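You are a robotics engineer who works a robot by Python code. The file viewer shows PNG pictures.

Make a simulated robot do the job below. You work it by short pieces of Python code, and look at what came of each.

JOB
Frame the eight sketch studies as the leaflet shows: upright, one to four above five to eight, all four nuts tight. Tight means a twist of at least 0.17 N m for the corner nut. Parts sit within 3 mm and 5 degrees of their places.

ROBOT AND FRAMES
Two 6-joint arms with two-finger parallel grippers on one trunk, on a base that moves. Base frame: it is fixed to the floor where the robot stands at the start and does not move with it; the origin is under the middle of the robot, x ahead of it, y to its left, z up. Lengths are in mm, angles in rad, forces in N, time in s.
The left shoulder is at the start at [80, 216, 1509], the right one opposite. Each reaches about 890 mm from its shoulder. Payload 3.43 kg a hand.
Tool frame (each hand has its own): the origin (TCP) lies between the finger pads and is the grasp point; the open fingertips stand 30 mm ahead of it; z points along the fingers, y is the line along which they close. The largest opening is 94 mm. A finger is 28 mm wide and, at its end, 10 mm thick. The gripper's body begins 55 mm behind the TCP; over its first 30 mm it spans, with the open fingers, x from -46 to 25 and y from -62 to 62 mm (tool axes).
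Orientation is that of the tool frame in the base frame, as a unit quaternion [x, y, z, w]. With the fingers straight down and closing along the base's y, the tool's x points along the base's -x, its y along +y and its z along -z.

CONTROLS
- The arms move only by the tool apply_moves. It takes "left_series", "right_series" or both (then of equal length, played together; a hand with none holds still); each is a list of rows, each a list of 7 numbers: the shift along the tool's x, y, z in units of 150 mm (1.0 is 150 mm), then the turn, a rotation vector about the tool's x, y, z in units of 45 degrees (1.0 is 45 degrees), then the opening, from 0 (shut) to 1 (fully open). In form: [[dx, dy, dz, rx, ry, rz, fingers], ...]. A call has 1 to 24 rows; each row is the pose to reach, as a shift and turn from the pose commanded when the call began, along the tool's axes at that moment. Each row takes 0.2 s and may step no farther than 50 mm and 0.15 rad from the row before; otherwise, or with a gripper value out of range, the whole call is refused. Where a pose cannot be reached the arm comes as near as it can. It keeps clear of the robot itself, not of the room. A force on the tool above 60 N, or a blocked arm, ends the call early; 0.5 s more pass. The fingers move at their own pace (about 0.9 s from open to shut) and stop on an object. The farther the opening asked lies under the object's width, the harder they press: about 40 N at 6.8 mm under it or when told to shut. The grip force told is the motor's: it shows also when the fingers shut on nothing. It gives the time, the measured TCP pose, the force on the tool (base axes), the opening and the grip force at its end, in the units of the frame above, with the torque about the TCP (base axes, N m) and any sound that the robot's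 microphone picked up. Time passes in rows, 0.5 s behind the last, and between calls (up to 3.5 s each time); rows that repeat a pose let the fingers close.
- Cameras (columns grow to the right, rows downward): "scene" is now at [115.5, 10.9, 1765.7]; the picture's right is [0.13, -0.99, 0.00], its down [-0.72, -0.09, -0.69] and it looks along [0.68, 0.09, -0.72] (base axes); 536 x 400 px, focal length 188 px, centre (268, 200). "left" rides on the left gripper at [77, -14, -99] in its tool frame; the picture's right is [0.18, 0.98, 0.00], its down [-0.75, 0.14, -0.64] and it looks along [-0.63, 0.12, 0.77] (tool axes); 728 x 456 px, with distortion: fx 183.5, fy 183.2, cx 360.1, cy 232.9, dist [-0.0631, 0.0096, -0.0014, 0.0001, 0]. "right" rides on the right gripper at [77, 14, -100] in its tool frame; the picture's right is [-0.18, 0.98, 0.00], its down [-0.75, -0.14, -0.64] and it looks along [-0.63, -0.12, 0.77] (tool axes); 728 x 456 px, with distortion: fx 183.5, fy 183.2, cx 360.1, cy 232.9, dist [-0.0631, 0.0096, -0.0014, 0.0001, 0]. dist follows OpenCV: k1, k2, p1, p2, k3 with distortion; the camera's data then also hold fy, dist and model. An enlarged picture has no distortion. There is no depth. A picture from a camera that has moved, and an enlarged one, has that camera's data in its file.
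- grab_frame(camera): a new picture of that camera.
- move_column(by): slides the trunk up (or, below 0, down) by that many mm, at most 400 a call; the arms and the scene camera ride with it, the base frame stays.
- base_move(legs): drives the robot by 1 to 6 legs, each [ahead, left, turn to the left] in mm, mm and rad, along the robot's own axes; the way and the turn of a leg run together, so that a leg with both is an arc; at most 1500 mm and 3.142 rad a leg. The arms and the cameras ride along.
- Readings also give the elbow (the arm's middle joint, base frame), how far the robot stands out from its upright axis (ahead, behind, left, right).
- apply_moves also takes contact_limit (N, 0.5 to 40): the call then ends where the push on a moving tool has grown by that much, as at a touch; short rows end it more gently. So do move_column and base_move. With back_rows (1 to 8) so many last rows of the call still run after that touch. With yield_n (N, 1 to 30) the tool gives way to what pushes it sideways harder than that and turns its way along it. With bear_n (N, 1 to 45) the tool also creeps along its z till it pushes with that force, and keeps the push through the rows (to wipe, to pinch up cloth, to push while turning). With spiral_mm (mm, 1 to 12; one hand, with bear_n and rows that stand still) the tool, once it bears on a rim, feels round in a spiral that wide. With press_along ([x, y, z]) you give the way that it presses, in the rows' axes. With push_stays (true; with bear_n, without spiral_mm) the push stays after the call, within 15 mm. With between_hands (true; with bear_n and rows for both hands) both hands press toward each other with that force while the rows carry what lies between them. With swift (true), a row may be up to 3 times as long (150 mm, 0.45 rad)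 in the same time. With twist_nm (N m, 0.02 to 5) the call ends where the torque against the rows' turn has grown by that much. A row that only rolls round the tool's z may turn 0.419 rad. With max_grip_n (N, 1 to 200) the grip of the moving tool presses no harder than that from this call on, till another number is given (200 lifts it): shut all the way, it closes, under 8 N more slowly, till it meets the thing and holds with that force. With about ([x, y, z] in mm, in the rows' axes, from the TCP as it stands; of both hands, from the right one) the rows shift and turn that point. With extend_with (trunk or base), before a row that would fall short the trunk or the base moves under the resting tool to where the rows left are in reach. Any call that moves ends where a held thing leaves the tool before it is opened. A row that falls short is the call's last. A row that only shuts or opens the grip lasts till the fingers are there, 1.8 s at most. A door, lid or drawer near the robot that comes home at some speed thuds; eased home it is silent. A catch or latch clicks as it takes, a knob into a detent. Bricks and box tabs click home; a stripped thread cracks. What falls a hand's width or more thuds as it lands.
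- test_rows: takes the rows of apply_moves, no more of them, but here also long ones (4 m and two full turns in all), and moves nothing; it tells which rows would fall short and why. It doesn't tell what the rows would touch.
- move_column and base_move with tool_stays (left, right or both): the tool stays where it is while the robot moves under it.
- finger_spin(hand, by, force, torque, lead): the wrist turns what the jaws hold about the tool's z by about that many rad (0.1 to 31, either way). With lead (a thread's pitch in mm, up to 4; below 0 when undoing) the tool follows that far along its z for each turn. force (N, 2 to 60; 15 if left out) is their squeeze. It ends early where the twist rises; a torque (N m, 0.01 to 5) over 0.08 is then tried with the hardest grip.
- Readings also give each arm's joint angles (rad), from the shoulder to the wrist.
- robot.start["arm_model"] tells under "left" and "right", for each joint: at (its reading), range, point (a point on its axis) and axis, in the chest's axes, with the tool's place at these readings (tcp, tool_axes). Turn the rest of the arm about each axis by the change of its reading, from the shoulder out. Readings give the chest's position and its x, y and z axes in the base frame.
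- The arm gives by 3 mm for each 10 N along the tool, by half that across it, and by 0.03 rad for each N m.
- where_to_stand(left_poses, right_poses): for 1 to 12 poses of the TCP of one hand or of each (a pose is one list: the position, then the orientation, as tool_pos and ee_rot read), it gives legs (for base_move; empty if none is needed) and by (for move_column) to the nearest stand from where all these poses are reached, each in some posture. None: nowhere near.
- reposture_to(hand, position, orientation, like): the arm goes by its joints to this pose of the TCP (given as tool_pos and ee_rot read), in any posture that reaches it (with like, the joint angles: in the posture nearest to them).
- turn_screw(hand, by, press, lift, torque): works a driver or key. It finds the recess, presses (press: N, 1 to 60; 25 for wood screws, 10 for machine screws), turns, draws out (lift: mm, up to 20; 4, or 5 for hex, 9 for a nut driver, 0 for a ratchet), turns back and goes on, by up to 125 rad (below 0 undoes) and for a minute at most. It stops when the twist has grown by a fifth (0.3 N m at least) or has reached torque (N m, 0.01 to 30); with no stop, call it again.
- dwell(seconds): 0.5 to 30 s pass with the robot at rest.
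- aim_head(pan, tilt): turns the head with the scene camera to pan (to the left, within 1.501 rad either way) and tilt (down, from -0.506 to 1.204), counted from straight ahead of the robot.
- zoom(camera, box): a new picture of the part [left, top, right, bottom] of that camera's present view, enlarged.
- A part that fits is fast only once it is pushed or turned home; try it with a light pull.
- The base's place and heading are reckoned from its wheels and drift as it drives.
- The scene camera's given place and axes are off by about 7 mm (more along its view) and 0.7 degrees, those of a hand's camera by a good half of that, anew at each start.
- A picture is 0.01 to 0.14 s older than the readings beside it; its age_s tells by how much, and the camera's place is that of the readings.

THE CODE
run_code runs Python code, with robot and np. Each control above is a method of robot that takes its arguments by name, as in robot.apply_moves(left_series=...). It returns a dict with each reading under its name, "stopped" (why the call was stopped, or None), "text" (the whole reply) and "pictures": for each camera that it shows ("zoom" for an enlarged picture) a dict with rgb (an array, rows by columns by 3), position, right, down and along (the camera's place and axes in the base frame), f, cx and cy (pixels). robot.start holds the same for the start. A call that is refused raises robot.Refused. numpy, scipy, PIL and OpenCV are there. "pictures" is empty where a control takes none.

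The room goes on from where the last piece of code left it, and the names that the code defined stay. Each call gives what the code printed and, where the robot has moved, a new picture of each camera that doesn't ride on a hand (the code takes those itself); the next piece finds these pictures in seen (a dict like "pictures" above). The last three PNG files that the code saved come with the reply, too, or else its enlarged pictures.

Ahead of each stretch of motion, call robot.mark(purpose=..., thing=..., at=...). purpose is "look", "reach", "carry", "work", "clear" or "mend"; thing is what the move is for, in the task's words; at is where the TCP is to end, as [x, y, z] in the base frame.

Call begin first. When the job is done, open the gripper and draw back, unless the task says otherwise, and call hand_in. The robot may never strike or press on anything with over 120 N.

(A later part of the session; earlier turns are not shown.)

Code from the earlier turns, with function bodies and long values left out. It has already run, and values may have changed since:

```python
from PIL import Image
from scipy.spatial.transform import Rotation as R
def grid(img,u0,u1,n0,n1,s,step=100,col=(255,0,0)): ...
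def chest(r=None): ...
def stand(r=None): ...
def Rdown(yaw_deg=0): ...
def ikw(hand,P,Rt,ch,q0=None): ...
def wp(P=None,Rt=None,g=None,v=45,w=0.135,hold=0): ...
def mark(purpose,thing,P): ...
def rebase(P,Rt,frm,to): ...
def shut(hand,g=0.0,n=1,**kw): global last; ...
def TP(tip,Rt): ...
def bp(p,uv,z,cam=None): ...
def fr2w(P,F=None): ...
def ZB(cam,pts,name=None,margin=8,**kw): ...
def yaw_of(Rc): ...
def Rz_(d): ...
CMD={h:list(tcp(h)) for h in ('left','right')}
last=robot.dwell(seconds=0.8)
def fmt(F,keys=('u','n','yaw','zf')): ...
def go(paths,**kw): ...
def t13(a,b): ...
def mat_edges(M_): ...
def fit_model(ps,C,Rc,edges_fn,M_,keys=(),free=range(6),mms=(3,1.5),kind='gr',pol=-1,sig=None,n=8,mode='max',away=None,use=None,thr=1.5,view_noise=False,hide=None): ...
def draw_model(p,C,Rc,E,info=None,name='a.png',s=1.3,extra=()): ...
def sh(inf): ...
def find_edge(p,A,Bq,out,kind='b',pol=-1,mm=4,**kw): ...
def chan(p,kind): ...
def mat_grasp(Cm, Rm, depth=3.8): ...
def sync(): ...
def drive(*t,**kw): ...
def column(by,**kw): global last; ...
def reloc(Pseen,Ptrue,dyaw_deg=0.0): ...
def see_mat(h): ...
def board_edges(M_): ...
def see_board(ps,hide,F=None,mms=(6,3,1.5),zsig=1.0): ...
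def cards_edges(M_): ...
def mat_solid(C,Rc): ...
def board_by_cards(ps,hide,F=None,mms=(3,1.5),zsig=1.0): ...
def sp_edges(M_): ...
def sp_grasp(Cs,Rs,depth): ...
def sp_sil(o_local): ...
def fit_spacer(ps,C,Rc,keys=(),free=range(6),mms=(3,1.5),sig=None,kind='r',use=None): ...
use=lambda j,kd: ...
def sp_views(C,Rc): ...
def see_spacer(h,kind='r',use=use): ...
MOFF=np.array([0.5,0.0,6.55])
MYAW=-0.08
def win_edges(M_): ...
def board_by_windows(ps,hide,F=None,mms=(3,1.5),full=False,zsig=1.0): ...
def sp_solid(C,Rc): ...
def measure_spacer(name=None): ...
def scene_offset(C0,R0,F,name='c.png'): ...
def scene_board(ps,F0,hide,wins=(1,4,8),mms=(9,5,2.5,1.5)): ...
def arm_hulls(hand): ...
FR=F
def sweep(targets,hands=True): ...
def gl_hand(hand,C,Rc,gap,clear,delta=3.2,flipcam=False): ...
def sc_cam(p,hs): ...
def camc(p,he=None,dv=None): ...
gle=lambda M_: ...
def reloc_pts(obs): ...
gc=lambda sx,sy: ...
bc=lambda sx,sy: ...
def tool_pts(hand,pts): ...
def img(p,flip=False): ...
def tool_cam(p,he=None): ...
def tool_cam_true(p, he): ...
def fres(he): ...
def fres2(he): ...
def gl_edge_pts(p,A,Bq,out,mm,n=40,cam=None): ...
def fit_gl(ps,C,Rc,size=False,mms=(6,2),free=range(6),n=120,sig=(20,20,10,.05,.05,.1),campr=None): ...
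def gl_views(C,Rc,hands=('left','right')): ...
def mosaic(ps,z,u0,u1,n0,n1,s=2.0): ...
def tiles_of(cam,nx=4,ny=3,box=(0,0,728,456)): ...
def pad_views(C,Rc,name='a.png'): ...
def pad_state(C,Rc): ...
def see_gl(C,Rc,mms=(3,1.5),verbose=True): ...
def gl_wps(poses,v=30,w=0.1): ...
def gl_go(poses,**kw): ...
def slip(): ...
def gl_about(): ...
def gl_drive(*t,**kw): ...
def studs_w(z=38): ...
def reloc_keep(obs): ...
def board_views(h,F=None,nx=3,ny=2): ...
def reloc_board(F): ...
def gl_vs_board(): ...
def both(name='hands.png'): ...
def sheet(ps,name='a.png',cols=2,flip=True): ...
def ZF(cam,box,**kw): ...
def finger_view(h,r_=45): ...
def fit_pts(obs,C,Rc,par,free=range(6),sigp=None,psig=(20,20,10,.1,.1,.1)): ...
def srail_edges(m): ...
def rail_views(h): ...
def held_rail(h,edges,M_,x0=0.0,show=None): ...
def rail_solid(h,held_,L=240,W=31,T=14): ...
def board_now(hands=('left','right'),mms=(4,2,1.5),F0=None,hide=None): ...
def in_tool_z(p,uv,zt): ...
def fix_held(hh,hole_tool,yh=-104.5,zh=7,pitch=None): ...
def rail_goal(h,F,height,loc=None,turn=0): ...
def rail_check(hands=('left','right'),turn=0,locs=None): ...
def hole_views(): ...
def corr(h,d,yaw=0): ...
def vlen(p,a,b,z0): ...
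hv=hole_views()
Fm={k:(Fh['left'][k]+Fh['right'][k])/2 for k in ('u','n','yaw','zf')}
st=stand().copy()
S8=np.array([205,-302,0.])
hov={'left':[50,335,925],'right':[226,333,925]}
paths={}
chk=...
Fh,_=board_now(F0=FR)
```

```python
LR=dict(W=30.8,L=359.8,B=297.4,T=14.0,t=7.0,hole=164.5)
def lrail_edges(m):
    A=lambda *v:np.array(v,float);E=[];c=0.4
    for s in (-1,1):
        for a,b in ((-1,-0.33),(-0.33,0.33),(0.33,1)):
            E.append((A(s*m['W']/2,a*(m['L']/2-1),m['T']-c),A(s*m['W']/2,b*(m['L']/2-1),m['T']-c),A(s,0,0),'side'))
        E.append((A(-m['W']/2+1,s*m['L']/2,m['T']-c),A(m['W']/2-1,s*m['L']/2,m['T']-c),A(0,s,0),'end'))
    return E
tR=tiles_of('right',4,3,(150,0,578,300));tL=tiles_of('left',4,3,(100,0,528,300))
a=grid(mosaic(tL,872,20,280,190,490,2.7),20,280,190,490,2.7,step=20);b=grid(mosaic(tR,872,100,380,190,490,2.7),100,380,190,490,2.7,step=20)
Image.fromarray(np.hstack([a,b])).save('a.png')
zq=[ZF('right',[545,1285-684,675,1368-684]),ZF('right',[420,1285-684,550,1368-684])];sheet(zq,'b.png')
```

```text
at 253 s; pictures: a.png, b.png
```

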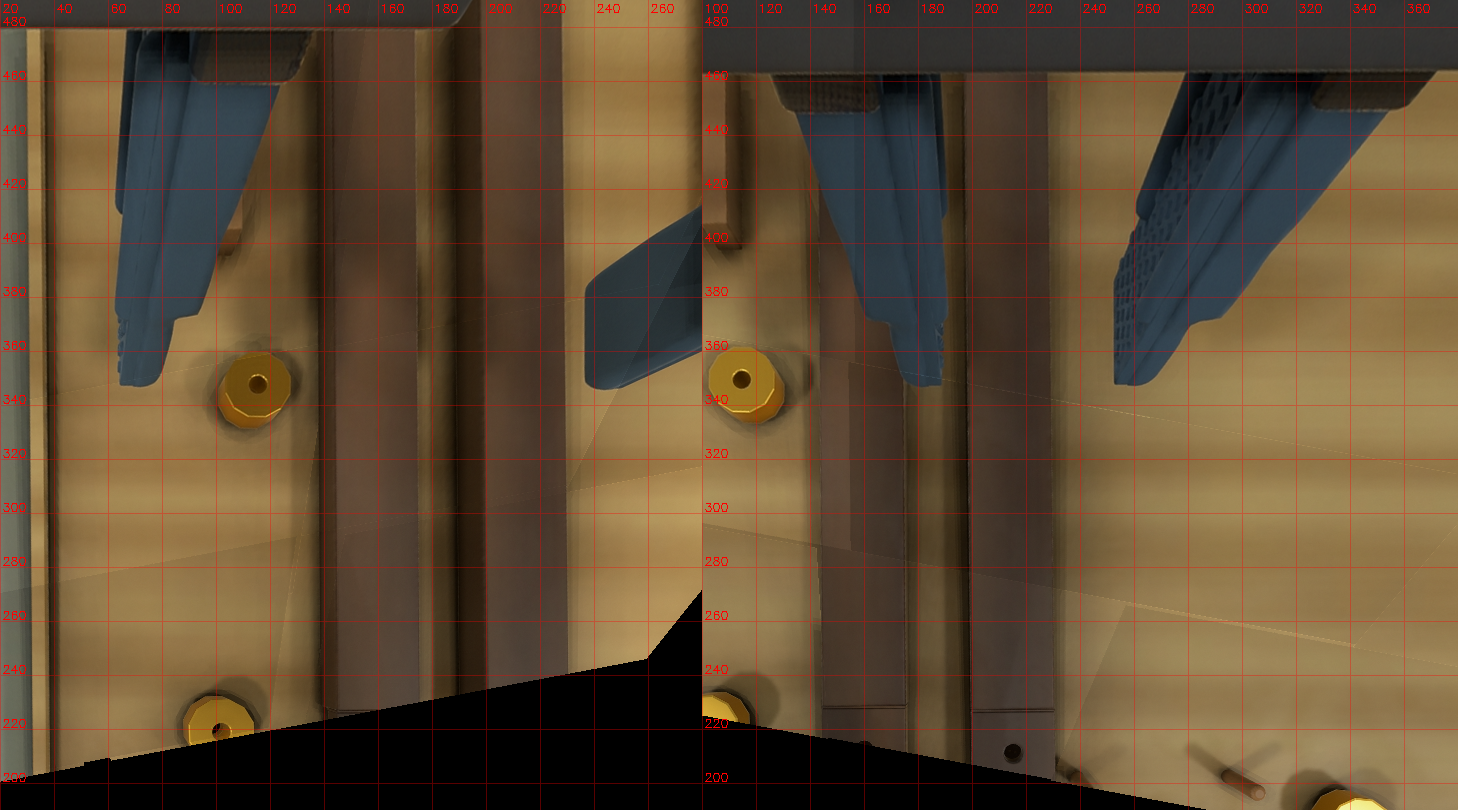

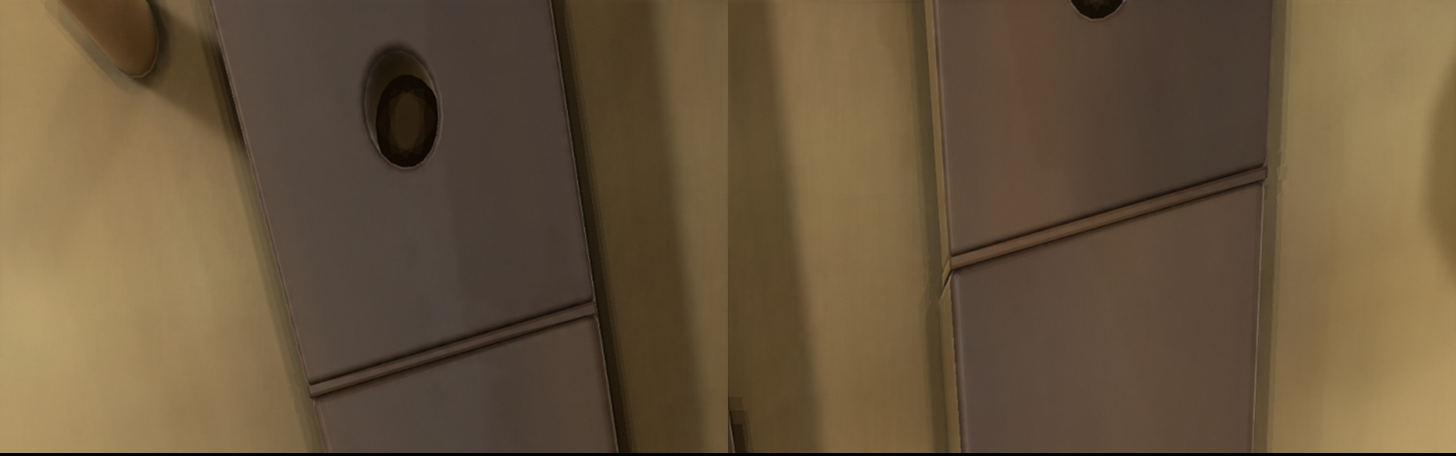

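```python
h2=bp(zq[0],(402,108),872);print('hole',h2.round(2),'groove',bp(zq[0],[(311,389),(594,308)],872).round(1),bp(zq[1],[(223,264),(537,173)],872).round(1),bp(zq[1],(371,19),872).round(1))
LRP={}
for k,u0,n0 in ((2,213.7,375.8),(1,159,376.8)):
    Cq,Rq,mq,inf=fit_model(tR if k==2 else tR+tL,np.array([u0,n0,858.]),Rz_(0.4),lambda m:[e for e in lrail_edges(m) if e[3]=='side'],LR,free=(0,5),mms=(2,1),kind='gg',pol=1,n=10,away=0.05,hide=None)
    print(k,Cq.round(2),round(yaw_of(Rq),2),inf['n'],inf['med'],inf['bad']);LRP[k]=[Cq,yaw_of(Rq)]
LRP[2][0][1]=h2[1]+164.5
t2=np.array([LRP[2][0][0],LRP[2][0][1],863.0]);R2_=Rdown(LRP[2][1])
if abs(LRP[2][1]-0.4)<0.5 and abs(t2[0]-213.7)<1.5:
    mark('reach','long rail',TP(t2,R2_))
    go({'right':[wp(TP(t2+[0,0,28],R2_),R2_,v=30),wp(TP(t2,R2_),R2_,v=12)]},settle=1)
    sheet([finger_view('right')],cols=1)
```

```text
hole [214.95 211.09 872.  ] groove [[230.1 227.  872. ]
 [199.6 226.9 872. ]] [[175.  228.5 872. ]
 [144.2 228.3 872. ]] [160.1 216.  872. ]
2 [213.23 375.8  858.  ] 0.36 108 0.8 41
1 [158.79 376.8  858.  ] 0.47 102 0.43 2
right P [212.5 375.3 892.5] z [-0.002  0.001 -1.   ] x [ 0.007 -1.    -0.001] F [-0.7 -0.4  0.2] T [-0.02  0.01 -0.01] gap 43.7 grip 0.1
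  t 254.1 stand [ 196.301 -303.357    0.006] chest z 1350.5 ['stops so far: 1'] 
  resid right [-0.8 -0.3 -0.5] [0.001 0.002 0.001] 7 rows
at 254 s; pictures: scene, a.png
```

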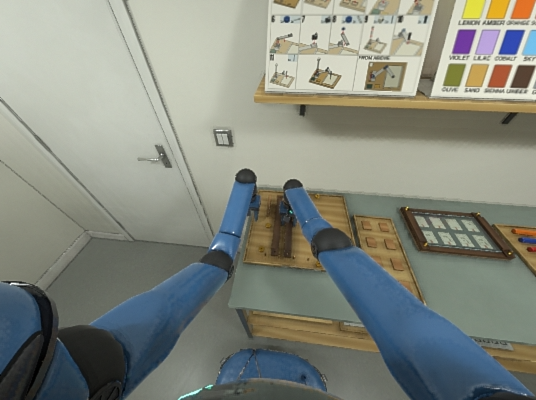

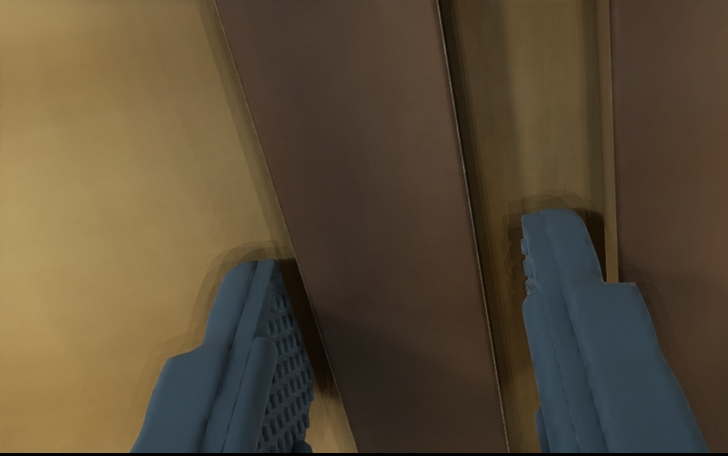

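```python
shut('right',0.0)
nA0=[p for p in tR];refA=ZB('right',[[u,n,872] for u in (98,132) for n in (332,366)],margin=2);gripR=refA['tool']
mark('carry','long rail',CMD['right'][0]+[0,0,38])
go({'right':[wp(CMD['right'][0]+[0,0,38],None,v=14)]},settle=1)
def held_long(h,x0=0.0,show=None):
    ps=[ZB(h,tool_pts(h,[[x,y,22] for x in xs for y in (-22,22)]),margin=2) for xs in ((75,112),(35,80),(-10,40),(-70,-10))];Pp,Rp=ps[0]['tool'];R0=Rp@Rdown(0).T
    E=lambda m:[(np.array([s*m['W']/2,a,13.6]),np.array([s*m['W']/2,b,13.6]),np.array([s,0,0.]),'side') for s in (-1,1) for a,b in ((-112,-70),(-70,-18),(18,70))]
    Cq,Rq,mq,inf=fit_model(ps,Pp+Rp@[x0,0,35],R0,E,LR,free=(0,2,3,5),mms=(4,1.5,1),kind='gg',pol=1,sig=[20,20,10,.02,.02,.1],n=12)
    t=Rp.T@(Cq-Pp);print(h,'in tool',t.round(2),'turn',R.from_matrix(R0.T@Rq).as_rotvec(degrees=True).round(2),inf['n'],inf['med'],inf['bad'])
    if show: draw_model(ps[0],Cq,Rq,E(LR),inf,show)
    return (t,Rp.T@Rq)
hR=held_long('right')
a=mosaic([refA],872,98,132,332,366,12);b=mosaic(nA0,872,98,132,332,366,12);Image.fromarray(np.hstack([a,b])).save('a.png')
sheet([ZB('left',tool_pts('right',[[x,y,28] for x in xs for y in (-18,18)]),margin=3) for xs in ((-185,-100),(60,140))],'b.png')
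```

```text
right P [212.1 375.4 891.3] z [-0.002  0.001 -1.   ] x [ 0.007 -1.    -0.001] F [ 0.1 -0.1 -0.2] T [-0.01 -0.02 -0.05] gap 30.0 grip 40.2
  t 255.0 stand [ 196.301 -303.357    0.006] chest z 1350.5 ['stops so far: 1'] 
right P [211.3 374.3 930. ] z [-0.002  0.001 -1.   ] x [ 0.007 -1.    -0.001] F [-0.1  0.4 -0.3] T [-0.03  0.01  0.05] gap 30.0 grip 39.7
  t 256.3 stand [ 196.301 -303.357    0.006] chest z 1350.5 ['stops so far: 1'] 
  resid right [-1.7 -1.2 -0.8] [0.001 0.001 0.001] 6 rows
right in tool [-0.    0.13 34.58] turn [-0.17  0.    0.07] 65 0.06 0
at 256 s; pictures: scene, a.png, b.png
```

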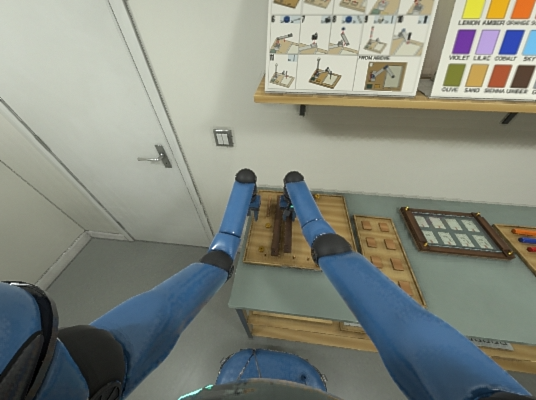

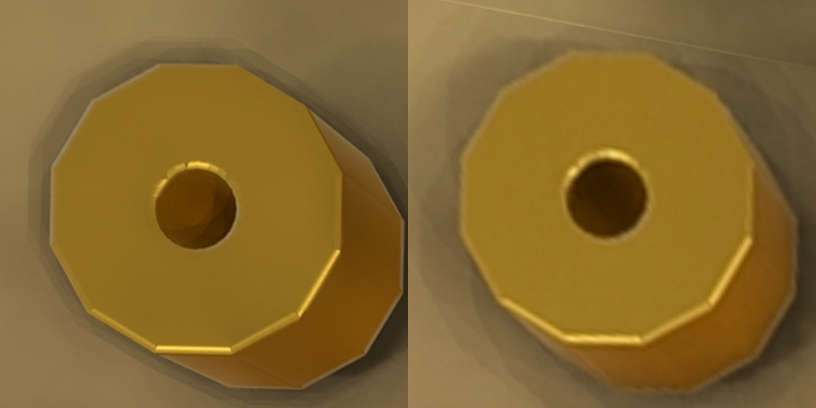

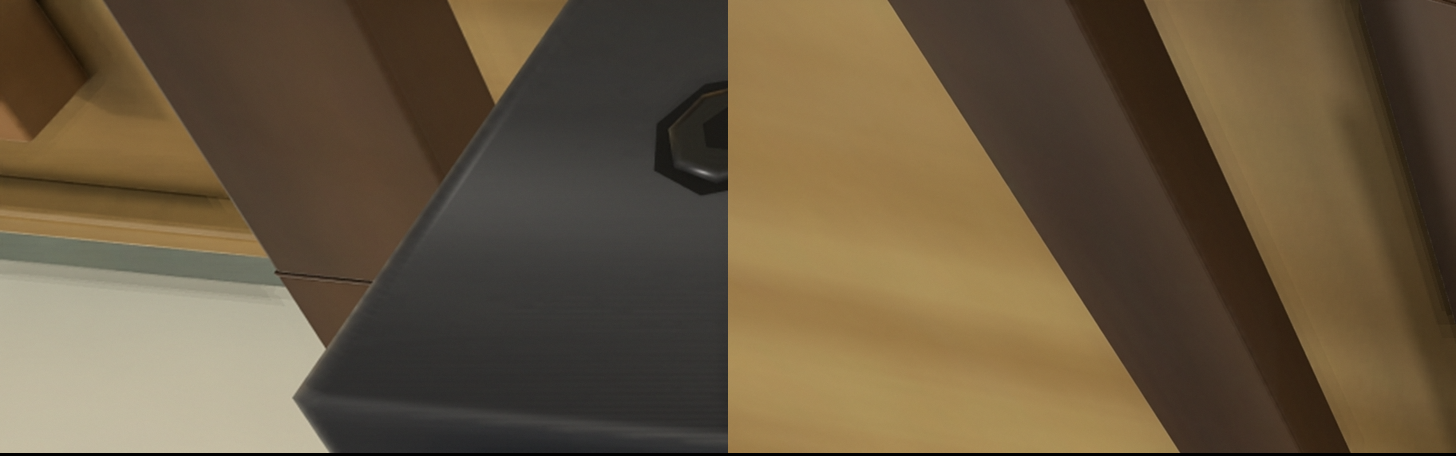

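```python
HELD={'right':(np.array([0.6,0.13,34.6]),hR[1])}
st=stand().copy();S9=np.array([827,-305,np.radians(28)]);DZ=95
Pf=fr2w([0,104.5,70]);Pr,Rr=rebase(TP(Pf+[0,0,DZ],Rdown(90+FR['yaw'])),Rdown(90+FR['yaw']),st,S9);print(Pr)
t1=np.array([159.0,376.3,863.0]);R1_=Rdown(0.45)
from scipy.spatial.transform import Slerp
def between(P0,R0,P1,R1,f): return P0+f*(P1-P0),Slerp([0,1],R.from_matrix([R0,R1]))(f).as_matrix()
m1=between(*CMD['right'],Pr,Rr,0.55);m2=between(*CMD['right'],Pr,Rr,0.78)
paths={'right':[wp(m1[0],m1[1],v=45),wp(m2[0],m2[1],v=45),wp(Pr,Rr,v=45)],
       'left':[wp(TP(t1+[-6,-2,58],R1_),R1_),wp(TP(t1+[0,0,26],R1_),R1_,v=20),wp(TP(t1,R1_),R1_,v=11)]}
go(paths,dry=True)
mark('reach','second long rail',TP(t1,R1_));go(paths,settle=1)
sheet([finger_view('left'),ZB('left',[[u,n,872] for u in (98,132) for n in (332,366)],margin=2)])
```

```text
[ 715.906  357.46  1055.857]
right 14 rows; ik err 0.0 end q [ 0.48  1.08  0.    0.76  0.   -1.84 -1.56] min q6 -1.96 min q4 0.76 q7 -1.56 0.27 elbow low [ 399.   56. 1115.]
left 14 rows; ik err 0.0 end q [-0.29  0.92  0.    0.58 -0.   -1.49  0.3 ] min q6 -1.93 min q4 0.58 q7 0.11 0.3 elbow low [   9.   27. 1086.]
every row is in reach
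right P [ 716.5  357.7 1054.6] z [ 0.  0. -1.] x [ 0.885 -0.466  0.   ] F [-0.1 -0.3 -0.2] T [-0.01  0.    0.  ] gap 30.0 grip 40.1
left P [157.6 377.4 890.6] z [ 0.  0. -1.] x [ 0.003 -1.     0.   ] F [0.3 0.3 0.2] T [0.01 0.01 0.01] gap 43.8 grip 0.0
  t 259.6 stand [ 196.301 -303.357    0.006] chest z 1350.5 ['stops so far: 1'] 
  resid right [ 0.6  0.2 -1.3] [-0.     0.     0.005] 15 rows
  resid left [-1.4  1.1 -2.4] [ 0.     0.    -0.005] 15 rows
at 260 s; pictures: scene, a.png
```

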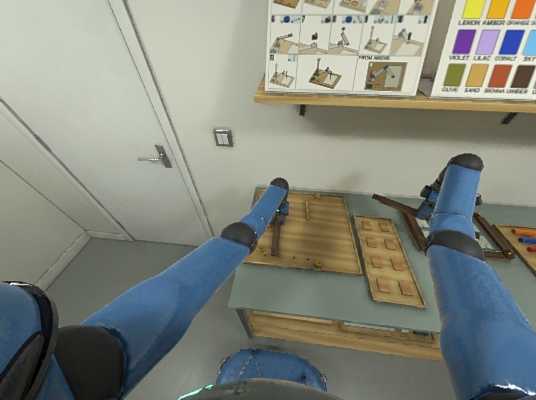

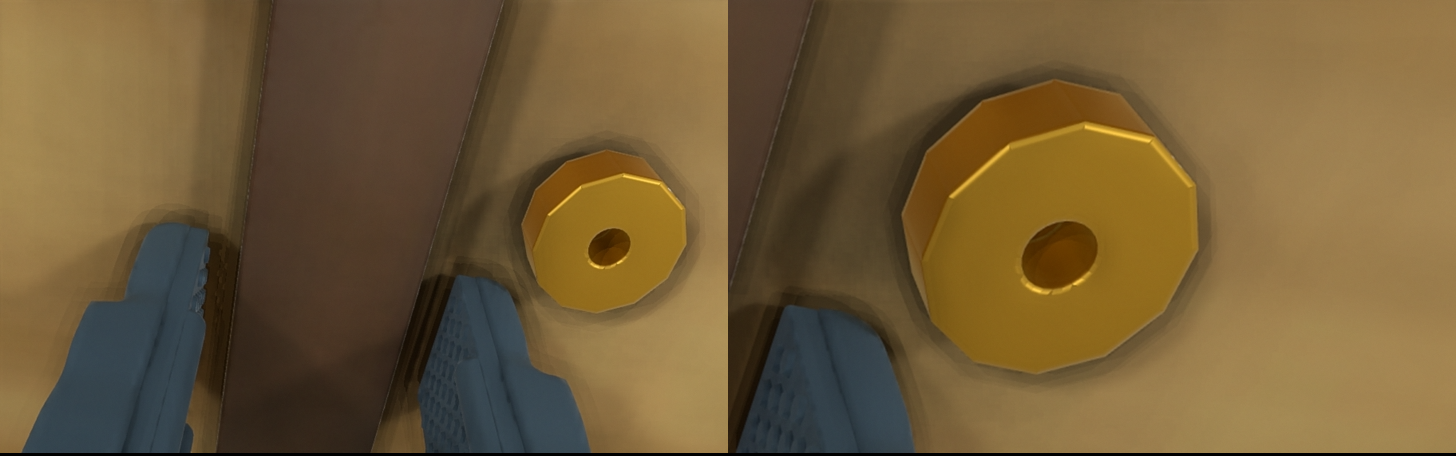

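```python
shut('left',0.0)
pA=ZB('left',[[u,n,872] for u in (98,132) for n in (332,366)],margin=2);gripL=pA['tool']
Image.fromarray(mosaic([pA],872,98,132,332,366,12)).save('b.png')
S10=np.array([1130,-305,np.radians(28)])
Pn=fr2w([0,-104.5,68]);Pl,Rl=rebase(TP(Pn+[0,0,DZ],Rdown(90+FR['yaw'])),Rdown(90+FR['yaw']),stand(),S10);print(Pl,gripL[0])
paths={'left':[wp(CMD['left'][0]+[0,0,42],None,v=16),wp(Pl,Rl,v=45)]}
mark('carry','second long rail',Pl);go(paths)
hL=held_long('left');hR2=held_long('right',0.6)
if last['left_finger_gap']>25: column(-DZ)
sweep([(S9[0],S9[1],28)])
```

```text
left P [157.6 378.  889.8] z [-0.002 -0.004 -1.   ] x [ 0.009 -1.     0.003] F [ 0.  -0.  -0.1] T [0.   0.   0.03] gap 30.2 grip 40.5
  t 260.8 stand [ 196.301 -303.357    0.006] chest z 1350.5 ['stops so far: 1'] 
[ 349.44   313.656 1053.857] [158.386 377.87  889.463]
left P [212.  358.7 966.5] z [-0.001  0.003 -1.   ] x [ 0.306 -0.952 -0.003] F [-0.7  0.3 -0.8] T [-0.02  0.03  0.  ] gap 0.0 grip 30.5
  t 262.7 stand [ 196.386 -303.303    0.006] chest z 1351.2 ['stops so far: 1', 'stopped in row 8 (left hand): the held thing left the tool; the commanded pose is now the measured one'] 
  resid left [ 0.4 -0.5 -0.9] [ 0.002  0.001 -0.119] 13 rows
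left in tool [ 1.08 -3.36 35.29] turn [ -0.13   0.01 -11.22] 8 1.29 5
right in tool [ 0.08  0.28 33.98] turn [ 0.03 -0.05  0.06] 64 0.16 0
leg [-157.47 -617.01    0.48]
   [ 274. -320.] 4 bench 68 wall 693 umin -84 nmin -714 {'left': [250.0, 342.0, 967.0], 'right': [753.0, 371.0, 1055.0]}
   [ 353. -332.] 7 bench 69 wall 694 umin -9 nmin -724 {'left': [288.0, 327.0, 967.0], 'right': [789.0, 386.0, 1055.0]}
   [ 432. -340.] 11 bench 67 wall 692 umin 68 nmin -728 {'left': [328.0, 314.0, 967.0], 'right': [824.0, 404.0, 1055.0]}
   [ 512. -342.] 14 bench 61 wall 686 umin 145 nmin -725 {'left': [368.0, 304.0, 967.0], 'right': [858.0, 424.0, 1055.0]}
   [ 591. -340.] 18 bench 51 wall 676 umin 219 nmin -730 {'left': [409.0, 297.0, 967.0], 'right': [891.0, 445.0, 1055.0]}
   [ 670. -333.] 21 bench 38 wall 663 umin 294 nmin -731 {'left': [450.0, 292.0, 967.0], 'right': [922.0, 469.0, 1055.0]}
   [ 749. -321.] 25 bench 21 wall 646 umin 370 nmin -726 {'left': [492.0, 289.0, 967.0], 'right': [952.0, 494.0, 1055.0]}
   [ 827. -305.] 28 bench 0 wall 617 umin 446 nmin -714 {'left': [533.0, 289.0, 967.0], 'right': [980.0, 522.0, 1055.0]}
at 263 s; pictures: scene, b.png
```

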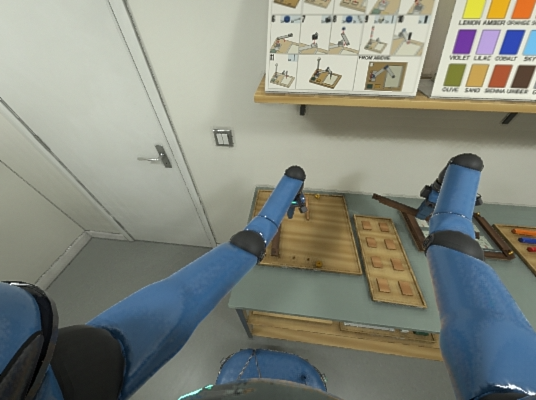

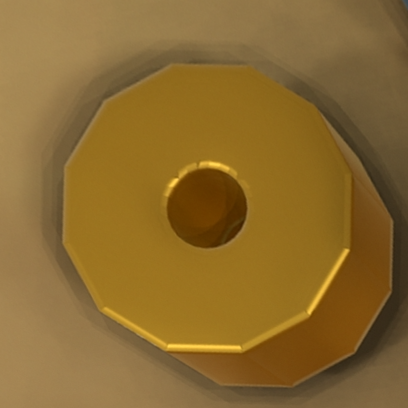

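```python
print(last['text'][-700:]);sync()
tL=tiles_of('left',4,3,(100,0,628,300))
tv=[ZB('scene',[[u,n,860] for u in (30,280) for n in ns],margin=3) for ns in ((170,390),(380,600))]
a=grid(mosaic(tL,872,20,280,170,600,2.4),20,280,170,600,2.4,step=20);b=grid(mosaic(tv,872,20,280,170,600,2.4),20,280,170,600,2.4,step=20)
Image.fromarray(np.hstack([a,b])).save('a.png');both()
```

```text
right_wrist_force: [-0.2, -1.3, -1.0]
right_ft_torque: [-0.02, -0.02, 0.02]
right_finger_gap: 30.0
right_grip_force: 40.1
right_joint angles: [0.483, 1.079, 0.0, 0.761, 0.0, -1.841, -1.567]
right_elbow: [960.6, -52.5, 1213.6]
left joints allow a turn about the tool's z of: [3.665, -2.269]
trunk travel left (down, up): [-682.0, 158.0]
robot x, y, heading: [440.9, -170.2, 1.009]
stands out: [713.0, 397.0, 350.0, 606.0]
chest position: [443.1, -168.6, 1351.2]
chest axes: [[0.5358, 0.8443, -0.001], [-0.8443, 0.5358, -0.0008], [-0.0001, 0.0012, 1.0]]
head pan, tilt: [0.127, 0.81]
stops so far: 1
stopped in row 8 (left hand): the held thing left the tool; the commanded pose is now the measured one
at 263 s; pictures: a.png, hands.png
```

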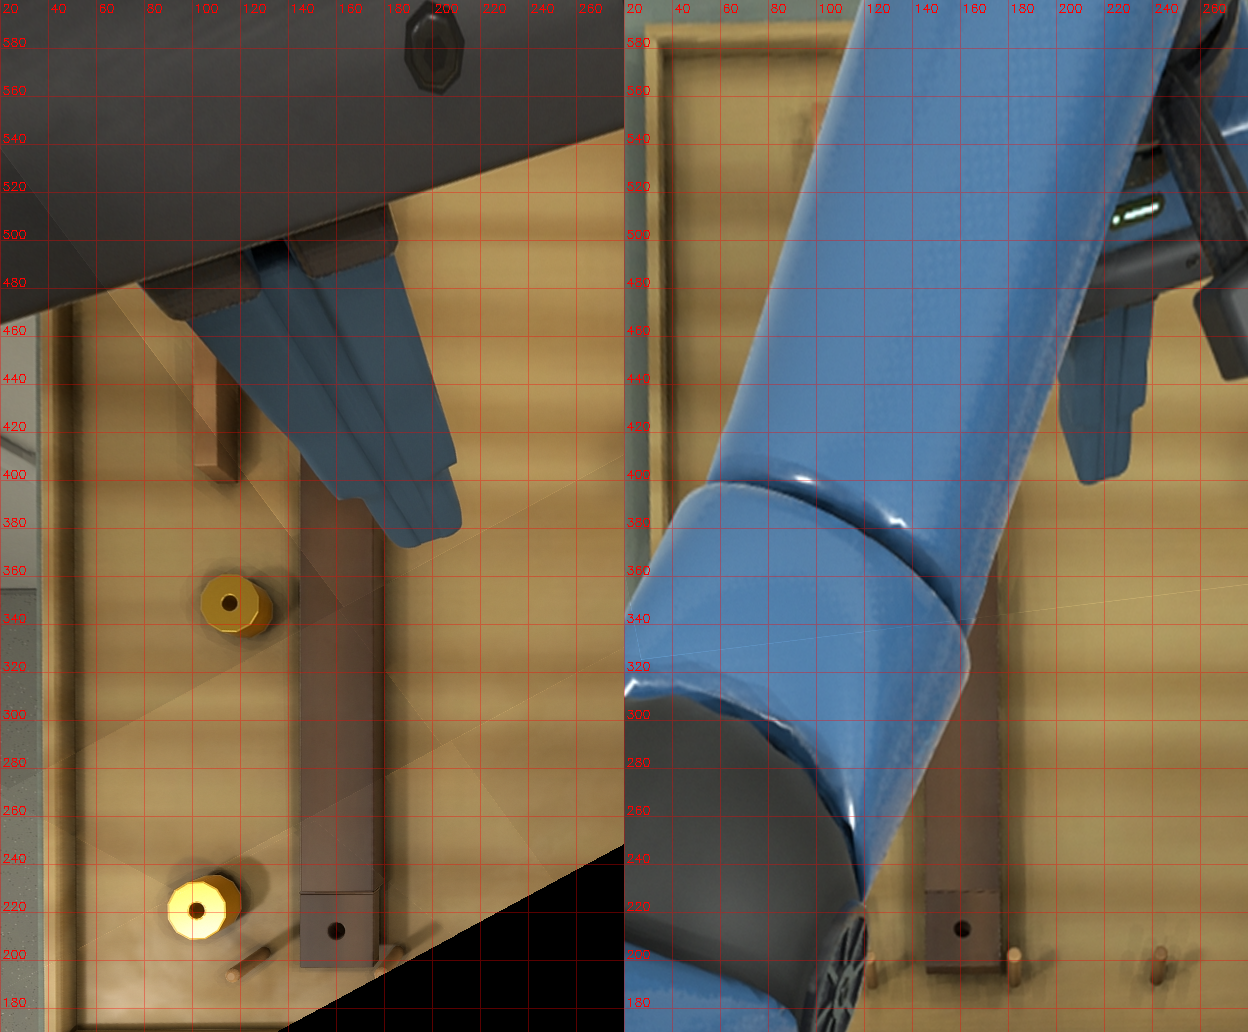

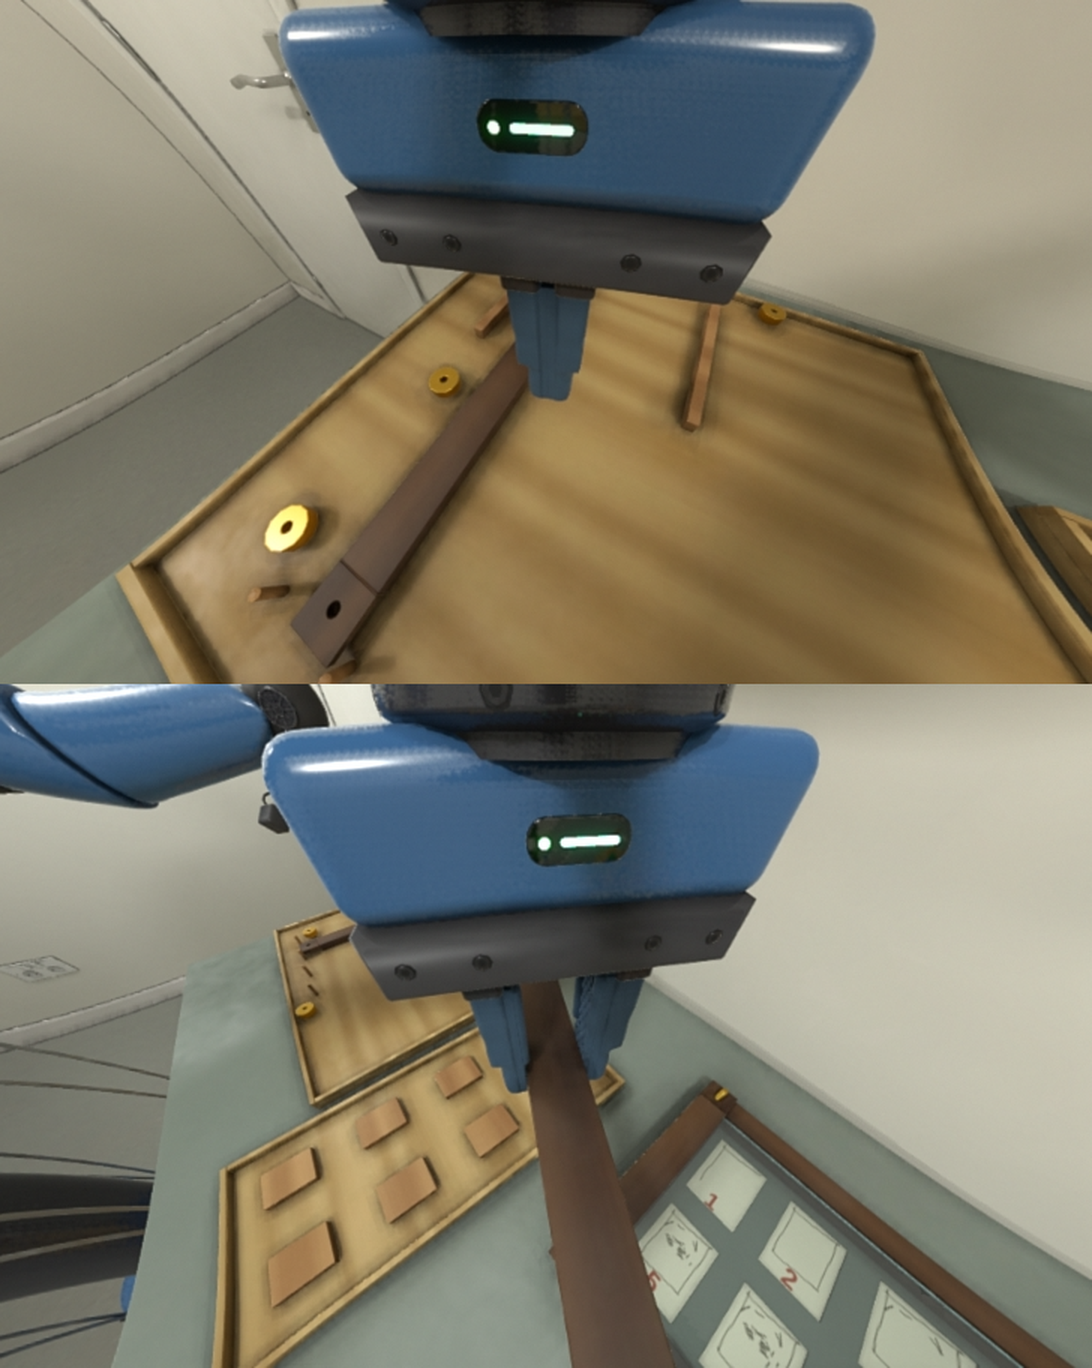

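```python
t1=np.array([159.2,376.4,863.2]);R1_=Rdown(0.4)
mark('mend','second long rail',TP(t1,R1_))
go({'left':[wp(TP(t1+[0,0,30],R1_),R1_,44/94,v=30),wp(TP(t1,R1_),R1_,44/94,v=12)]},pre={'left':20/94},settle=0)
print(last['left_finger_gap'])
if last['left_finger_gap']>40 and np.linalg.norm(last['left_wrist_force'])<3:
    shut('left',0.0,max_grip_n=200)
    pA=ZB('left',[[u,n,872] for u in (98,132) for n in (332,366)],margin=2);gripL=pA['tool'];print(gripL[0])
    Image.fromarray(mosaic([pA],872,98,132,332,366,12)).save('b.png')
    go({'left':[wp(CMD['left'][0]+[0,0,38],None,v=10)]},settle=2)
    hL=held_long('left',show='a.png')
```

```text
left P [159.2 377.7 892.3] z [-0.002 -0.004 -1.   ] x [ 0.005 -1.     0.004] F [-0.7  0.5 -0.7] T [-0.02 -0.   -0.05] gap 44.1 grip 0.0
  t 265.1 stand [ 196.301 -303.357    0.006] chest z 1351.0 ['stops so far: 1'] 
  resid left [ 0.   1.3 -0.9] [-0.004  0.002 -0.002] 8 rows
44.1
left P [159.3 377.9 893.9] z [-0.003  0.004 -1.   ] x [ 0.007 -1.    -0.004] F [-0.2  0.3  0.6] T [0.08 0.02 0.01] gap 29.7 grip 39.4
  t 266.1 stand [ 196.301 -303.357    0.006] chest z 1351.0 ['stops so far: 1'] 
[159.608 377.145 893.09 ]
left P [159.4 376.7 932.6] z [-0.002  0.001 -1.   ] x [ 0.005 -1.    -0.001] F [ 0.4 -0.3 -1.3] T [ 0.    0.01 -0.03] gap 29.7 grip 40.2
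  t 267.8 stand [ 196.301 -303.357    0.006] chest z 1351.0 ['stops so far: 1'] 
  resid left [ 0.2 -0.2  1.7] [ 0.002  0.001 -0.001] 8 rows
left in tool [ 0.   -0.08 35.97] turn [-0.31  0.   -0.24] 66 0.1 0
at 268 s; pictures: scene, b.png, a.png
```

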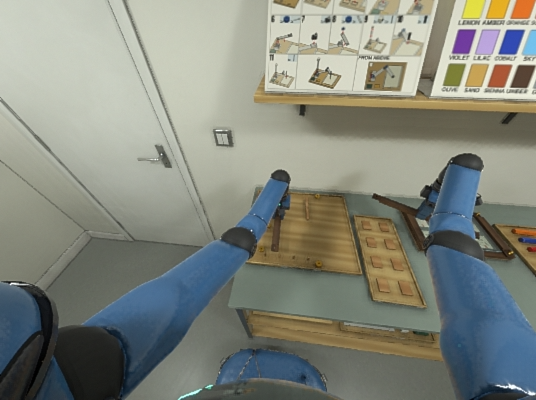

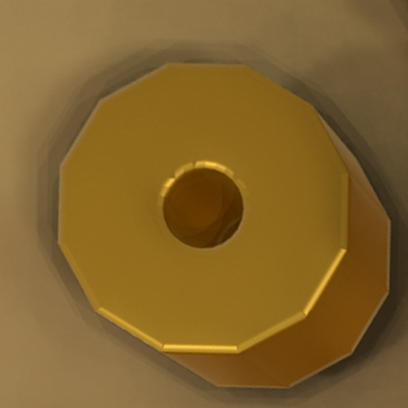

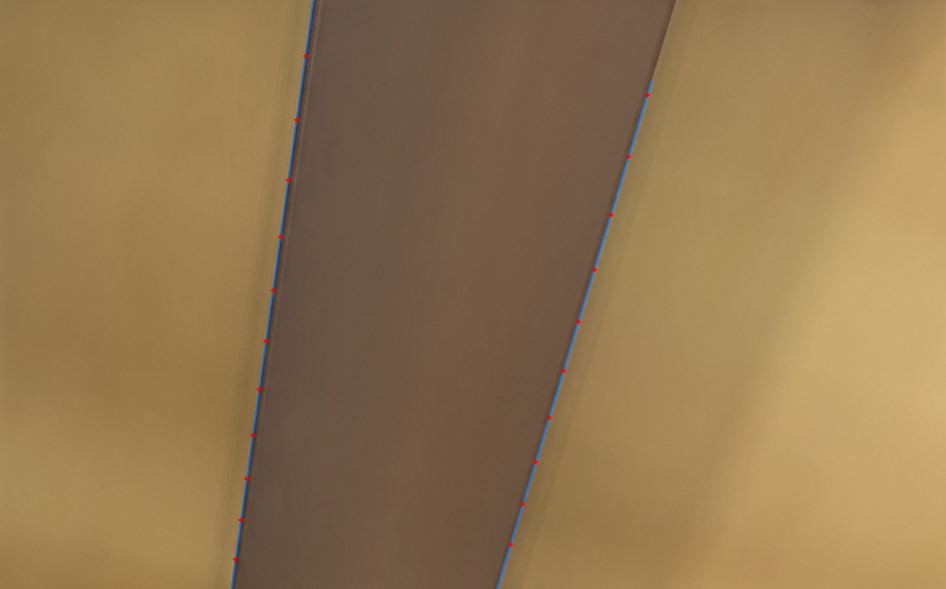

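```python
HELD['left']=(np.array([0.65,-0.08,36.0]),hL[1])
mark('carry','long rails',Pl);go({'left':[wp(Pl,Rl,v=40,w=0.12)]},blend=2.0)
if last['left_finger_gap']>25 and not last['stopped']:
    column(-DZ)
    mark('carry','far long rail',TP(Pf,Rdown(90)));drive((S9[0],-307,28))
both()
```

```text
left P [ 348.9  313.4 1052.9] z [ 0.002  0.002 -1.   ] x [ 0.881 -0.473  0.001] F [ 0.9 -0.4 -0.2] T [ 0.02  0.01 -0.01] gap 29.7 grip 40.4
  t 270.7 stand [ 196.301 -303.357    0.006] chest z 1351.0 ['stops so far: 1'] 
  resid left [-0.6 -0.2 -1. ] [ 0.002 -0.002 -0.004] 11 rows
left P [348.9 314.4 960.3] z [ 0.002  0.002 -1.   ] x [ 0.88  -0.474  0.001] F [ 0.9 -0.1 -0.7] T [ 0.03  0.01 -0.01] gap 29.7 grip 39.8
right P [716.4 357.9 961.9] z [ 0.  0. -1.] x [ 0.884 -0.468  0.   ] F [ 0.2 -0.1 -0.2] T [-0.01  0.02  0.02] gap 30.0 grip 40.1
  t 272.4 stand [ 196.386 -303.303    0.006] chest z 1256.9 ['stops so far: 1'] 
left P [680.8 309.5 958.6] z [ 0.001  0.004 -1.   ] x [1.    0.002 0.001] F [ 0.5  0.1 -1.3] T [-0.02 -0.01  0.  ] gap 29.7 grip 40.0
right P [983.4 523.2 958.4] z [ 0.001 -0.002 -1.   ] x [1.    0.01  0.001] F [-0.8 -0.6 -1.2] T [-0.02 -0.   -0.01] gap 30.0 grip 39.9
  t 276.8 stand [ 837.261 -301.672    0.501] chest z 1257.2 ['stops so far: 1']
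at 277 s; pictures: scene, hands.png
```

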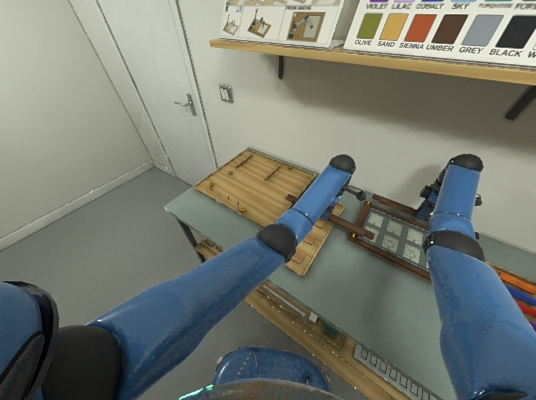

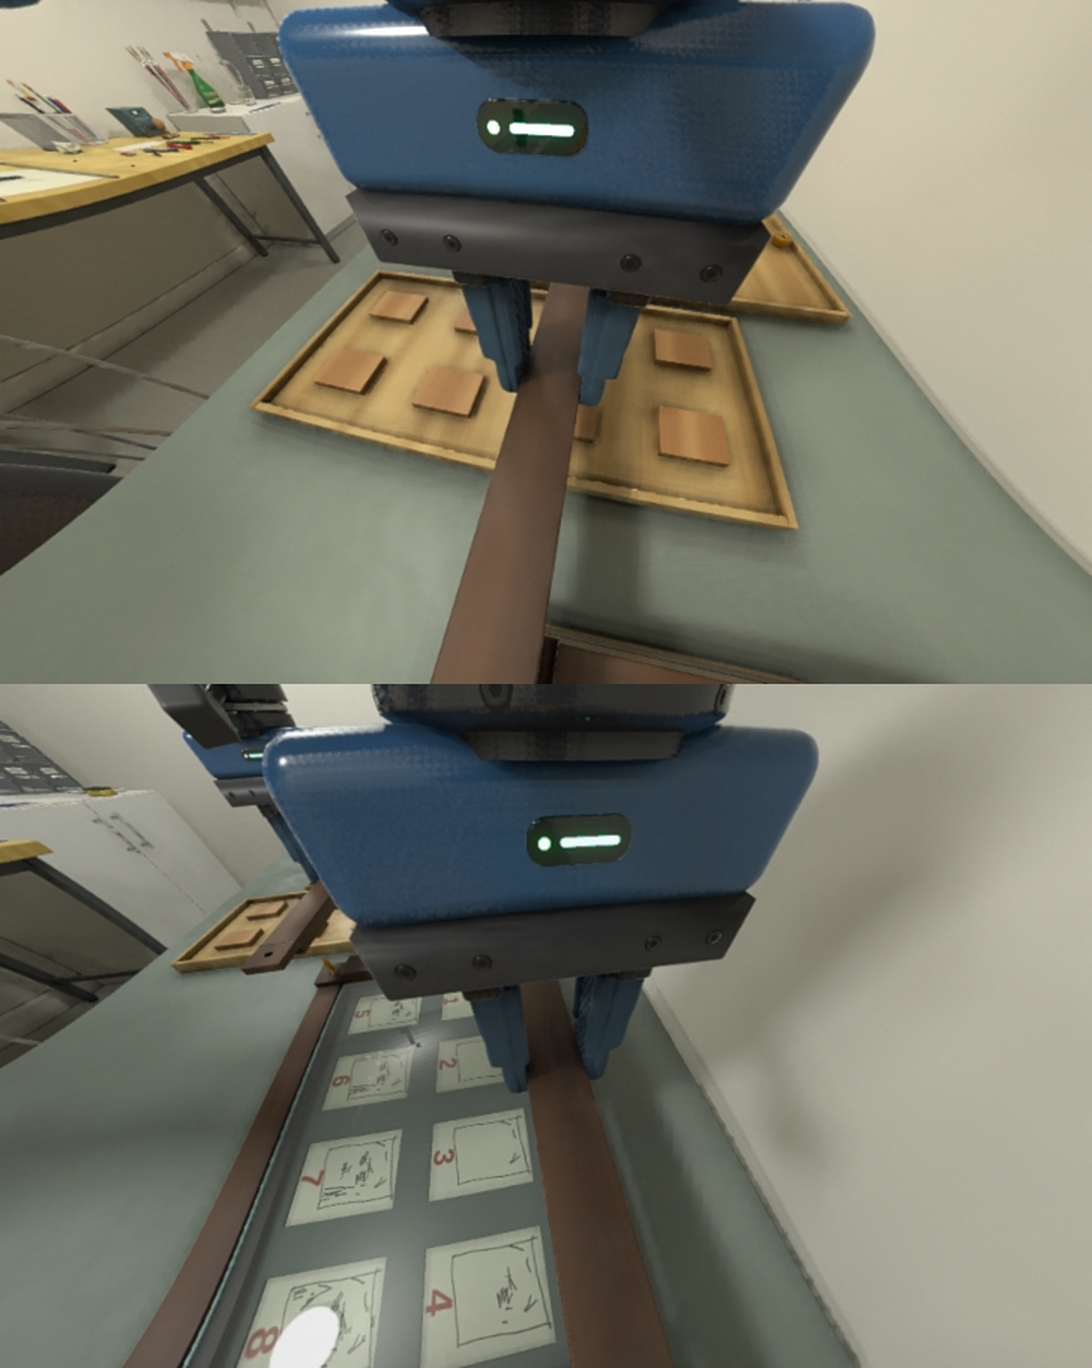

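```python
def lsolid(h): return rail_solid(h,HELD[h],L=360)
def win_views(h,F):
    ps=[]
    for e in range(4):
        for y in (-1,1):
            c=np.array([-112.5+75*e,y*45,6.5])
            pts=np.array([fr2w(c+[a,b,0],F) for a in (-36,36) for b in (-42,42)])
            try: ps.append(ZB(h,pts,margin=2))
            except Exception as ex: pass
    return ps
def board_one(h,F0,mms=(3,1.5,1.2),show=None):
    ps=win_views(h,F0);F,inf=board_by_windows(ps,[lsolid(k) for k in HELD],F=F0,mms=mms,zsig=2);print(h,fmt(F),inf['n'],inf['med'],inf['bad'])
    if show:
        p=ZB(h,[fr2w([x,y,10],F) for x in (-150,130) for y in (-100,100)],margin=3);draw_model(p,fr2w(MOFF,F),Rz_(F['yaw']+MYAW),win_edges({}),name=show,s=1.5)
    return F,ps
Fr,ps=board_one('right',dict(FR,u=FR['u']-6),mms=(12,8,4,2,1.2),show='a.png')
def end_views(y,F): return [ZB('scene',[fr2w([sx*x,y+dy,z],F) for x in (140,190) for dy in (-20,20) for z in (15,zt)],margin=1) for sx in (-1,1) for zt in (80,)]
ev_=end_views(104.5,Fr);sheet(ev_,'b.png')
print(FR,stand())
```

```text
right {'u': 967.67, 'n': 418.4, 'yaw': 0.53, 'zf': 860.29} 102 0.3 12
{'u': 979.6497727596849, 'n': 417.0503817146868, 'yaw': -0.3286064180348274, 'zf': 860.857362959526, 'rh': 3.1, 'pu': 74, 'pn': 88, 'wi': 59, 'hi': 75, 'rw': 2, 'WW': 311.0, 'WH': 191.0, 'wh': 15.0, 'ww': 24.5} [ 837.261 -301.672    0.501]
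at 277 s; pictures: a.png, b.png
```

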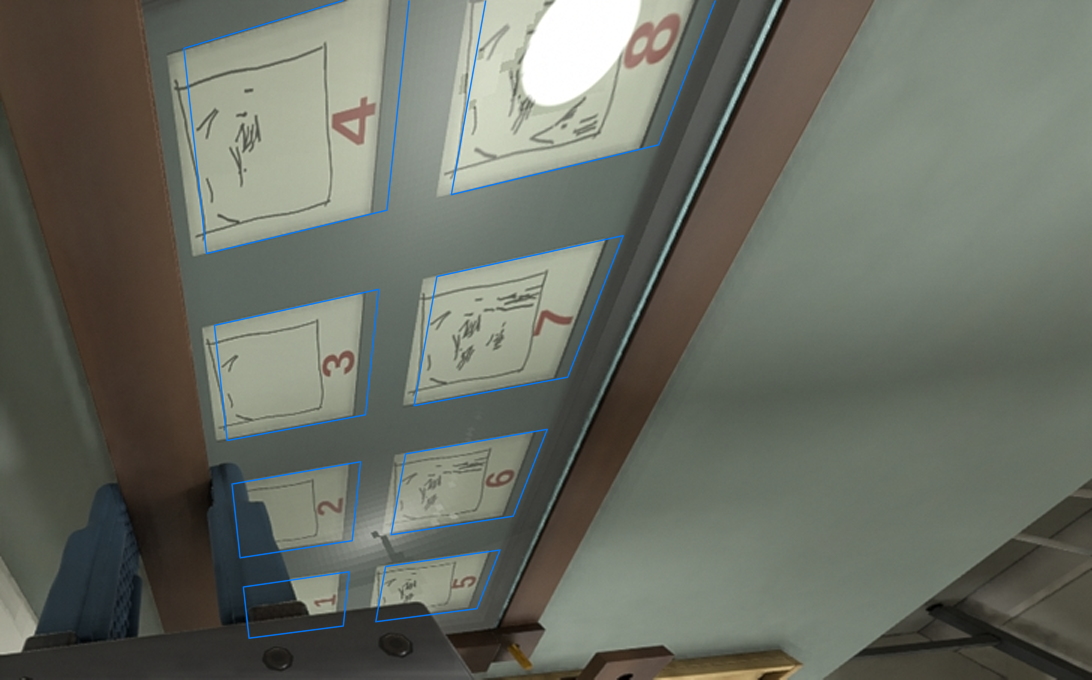

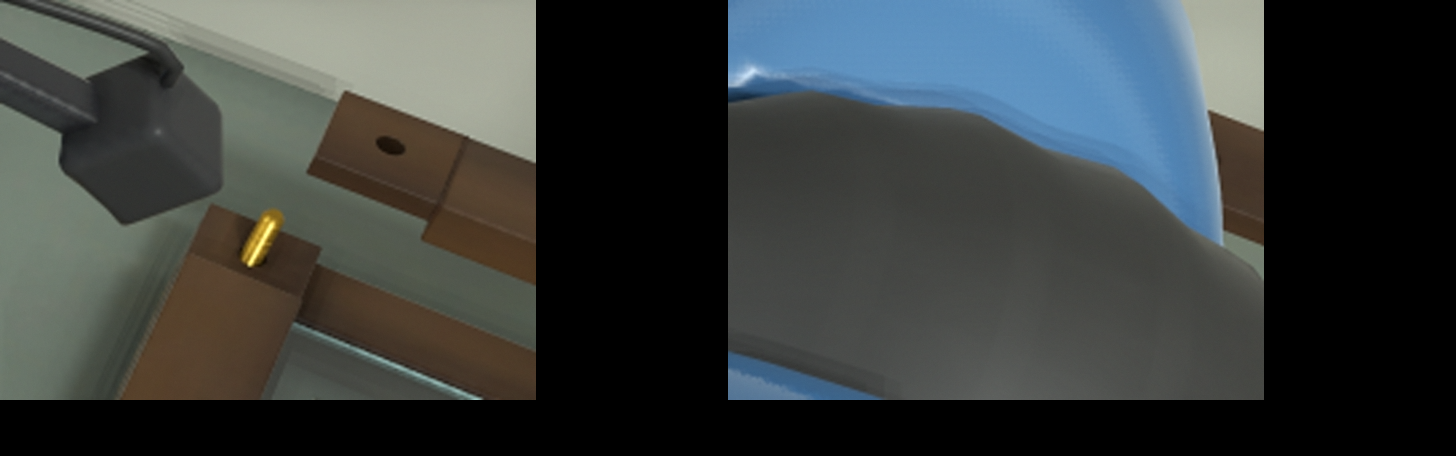

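```python
Fr,ps=board_one('right',dict(Fr,n=Fr['n']+5),mms=(3,2,1.2,1.0),show='a.png')
Cb,Rb,_,inf=fit_model(ps,fr2w(MOFF,Fr),Rz_(Fr['yaw']+MYAW),win_edges,{},free=range(6),mms=(1.5,1.0),kind='r',pol=1,sig=[20,20,3,.01,.01,.05],hide=[lsolid(k) for k in HELD],thr=6,n=10,away=0.0)
print(Cb.round(2),R.from_matrix(Rb).as_rotvec(degrees=True).round(2),inf['n'],inf['med'],inf['bad'],MOFF,MYAW)
HELD['right']=(np.array([0.6,0.2,34.4]),hR[1])
tgR=rail_goal('right',Fr,37.7-7+3.5,loc=[0,104.5],turn=90);print(tgR[0],tgR[1],CMD['right'][0])
q,e,_=ikw('right',tgR[0]+[0,0,-19],tgR[1],chest());print(q.round(2),e)
```

```text
right {'u': 967.64, 'n': 423.43, 'yaw': 0.59, 'zf': 860.38} 167 0.17 0
[968.13 423.42 866.9 ] [-0.21 -0.07  0.54] 165 0.12 0 [0.5  0.   6.55] -0.08
[966.073 528.116 928.982] [[ 1.     0.009 -0.003]
 [ 0.009 -1.    -0.   ]
 [-0.003 -0.    -1.   ]] [983.408 523.171 958.4  ]
[ 0.46  1.09  0.    0.57  0.   -1.66 -1.54] 0.005039734852730265
at 277 s; pictures: a.png
```

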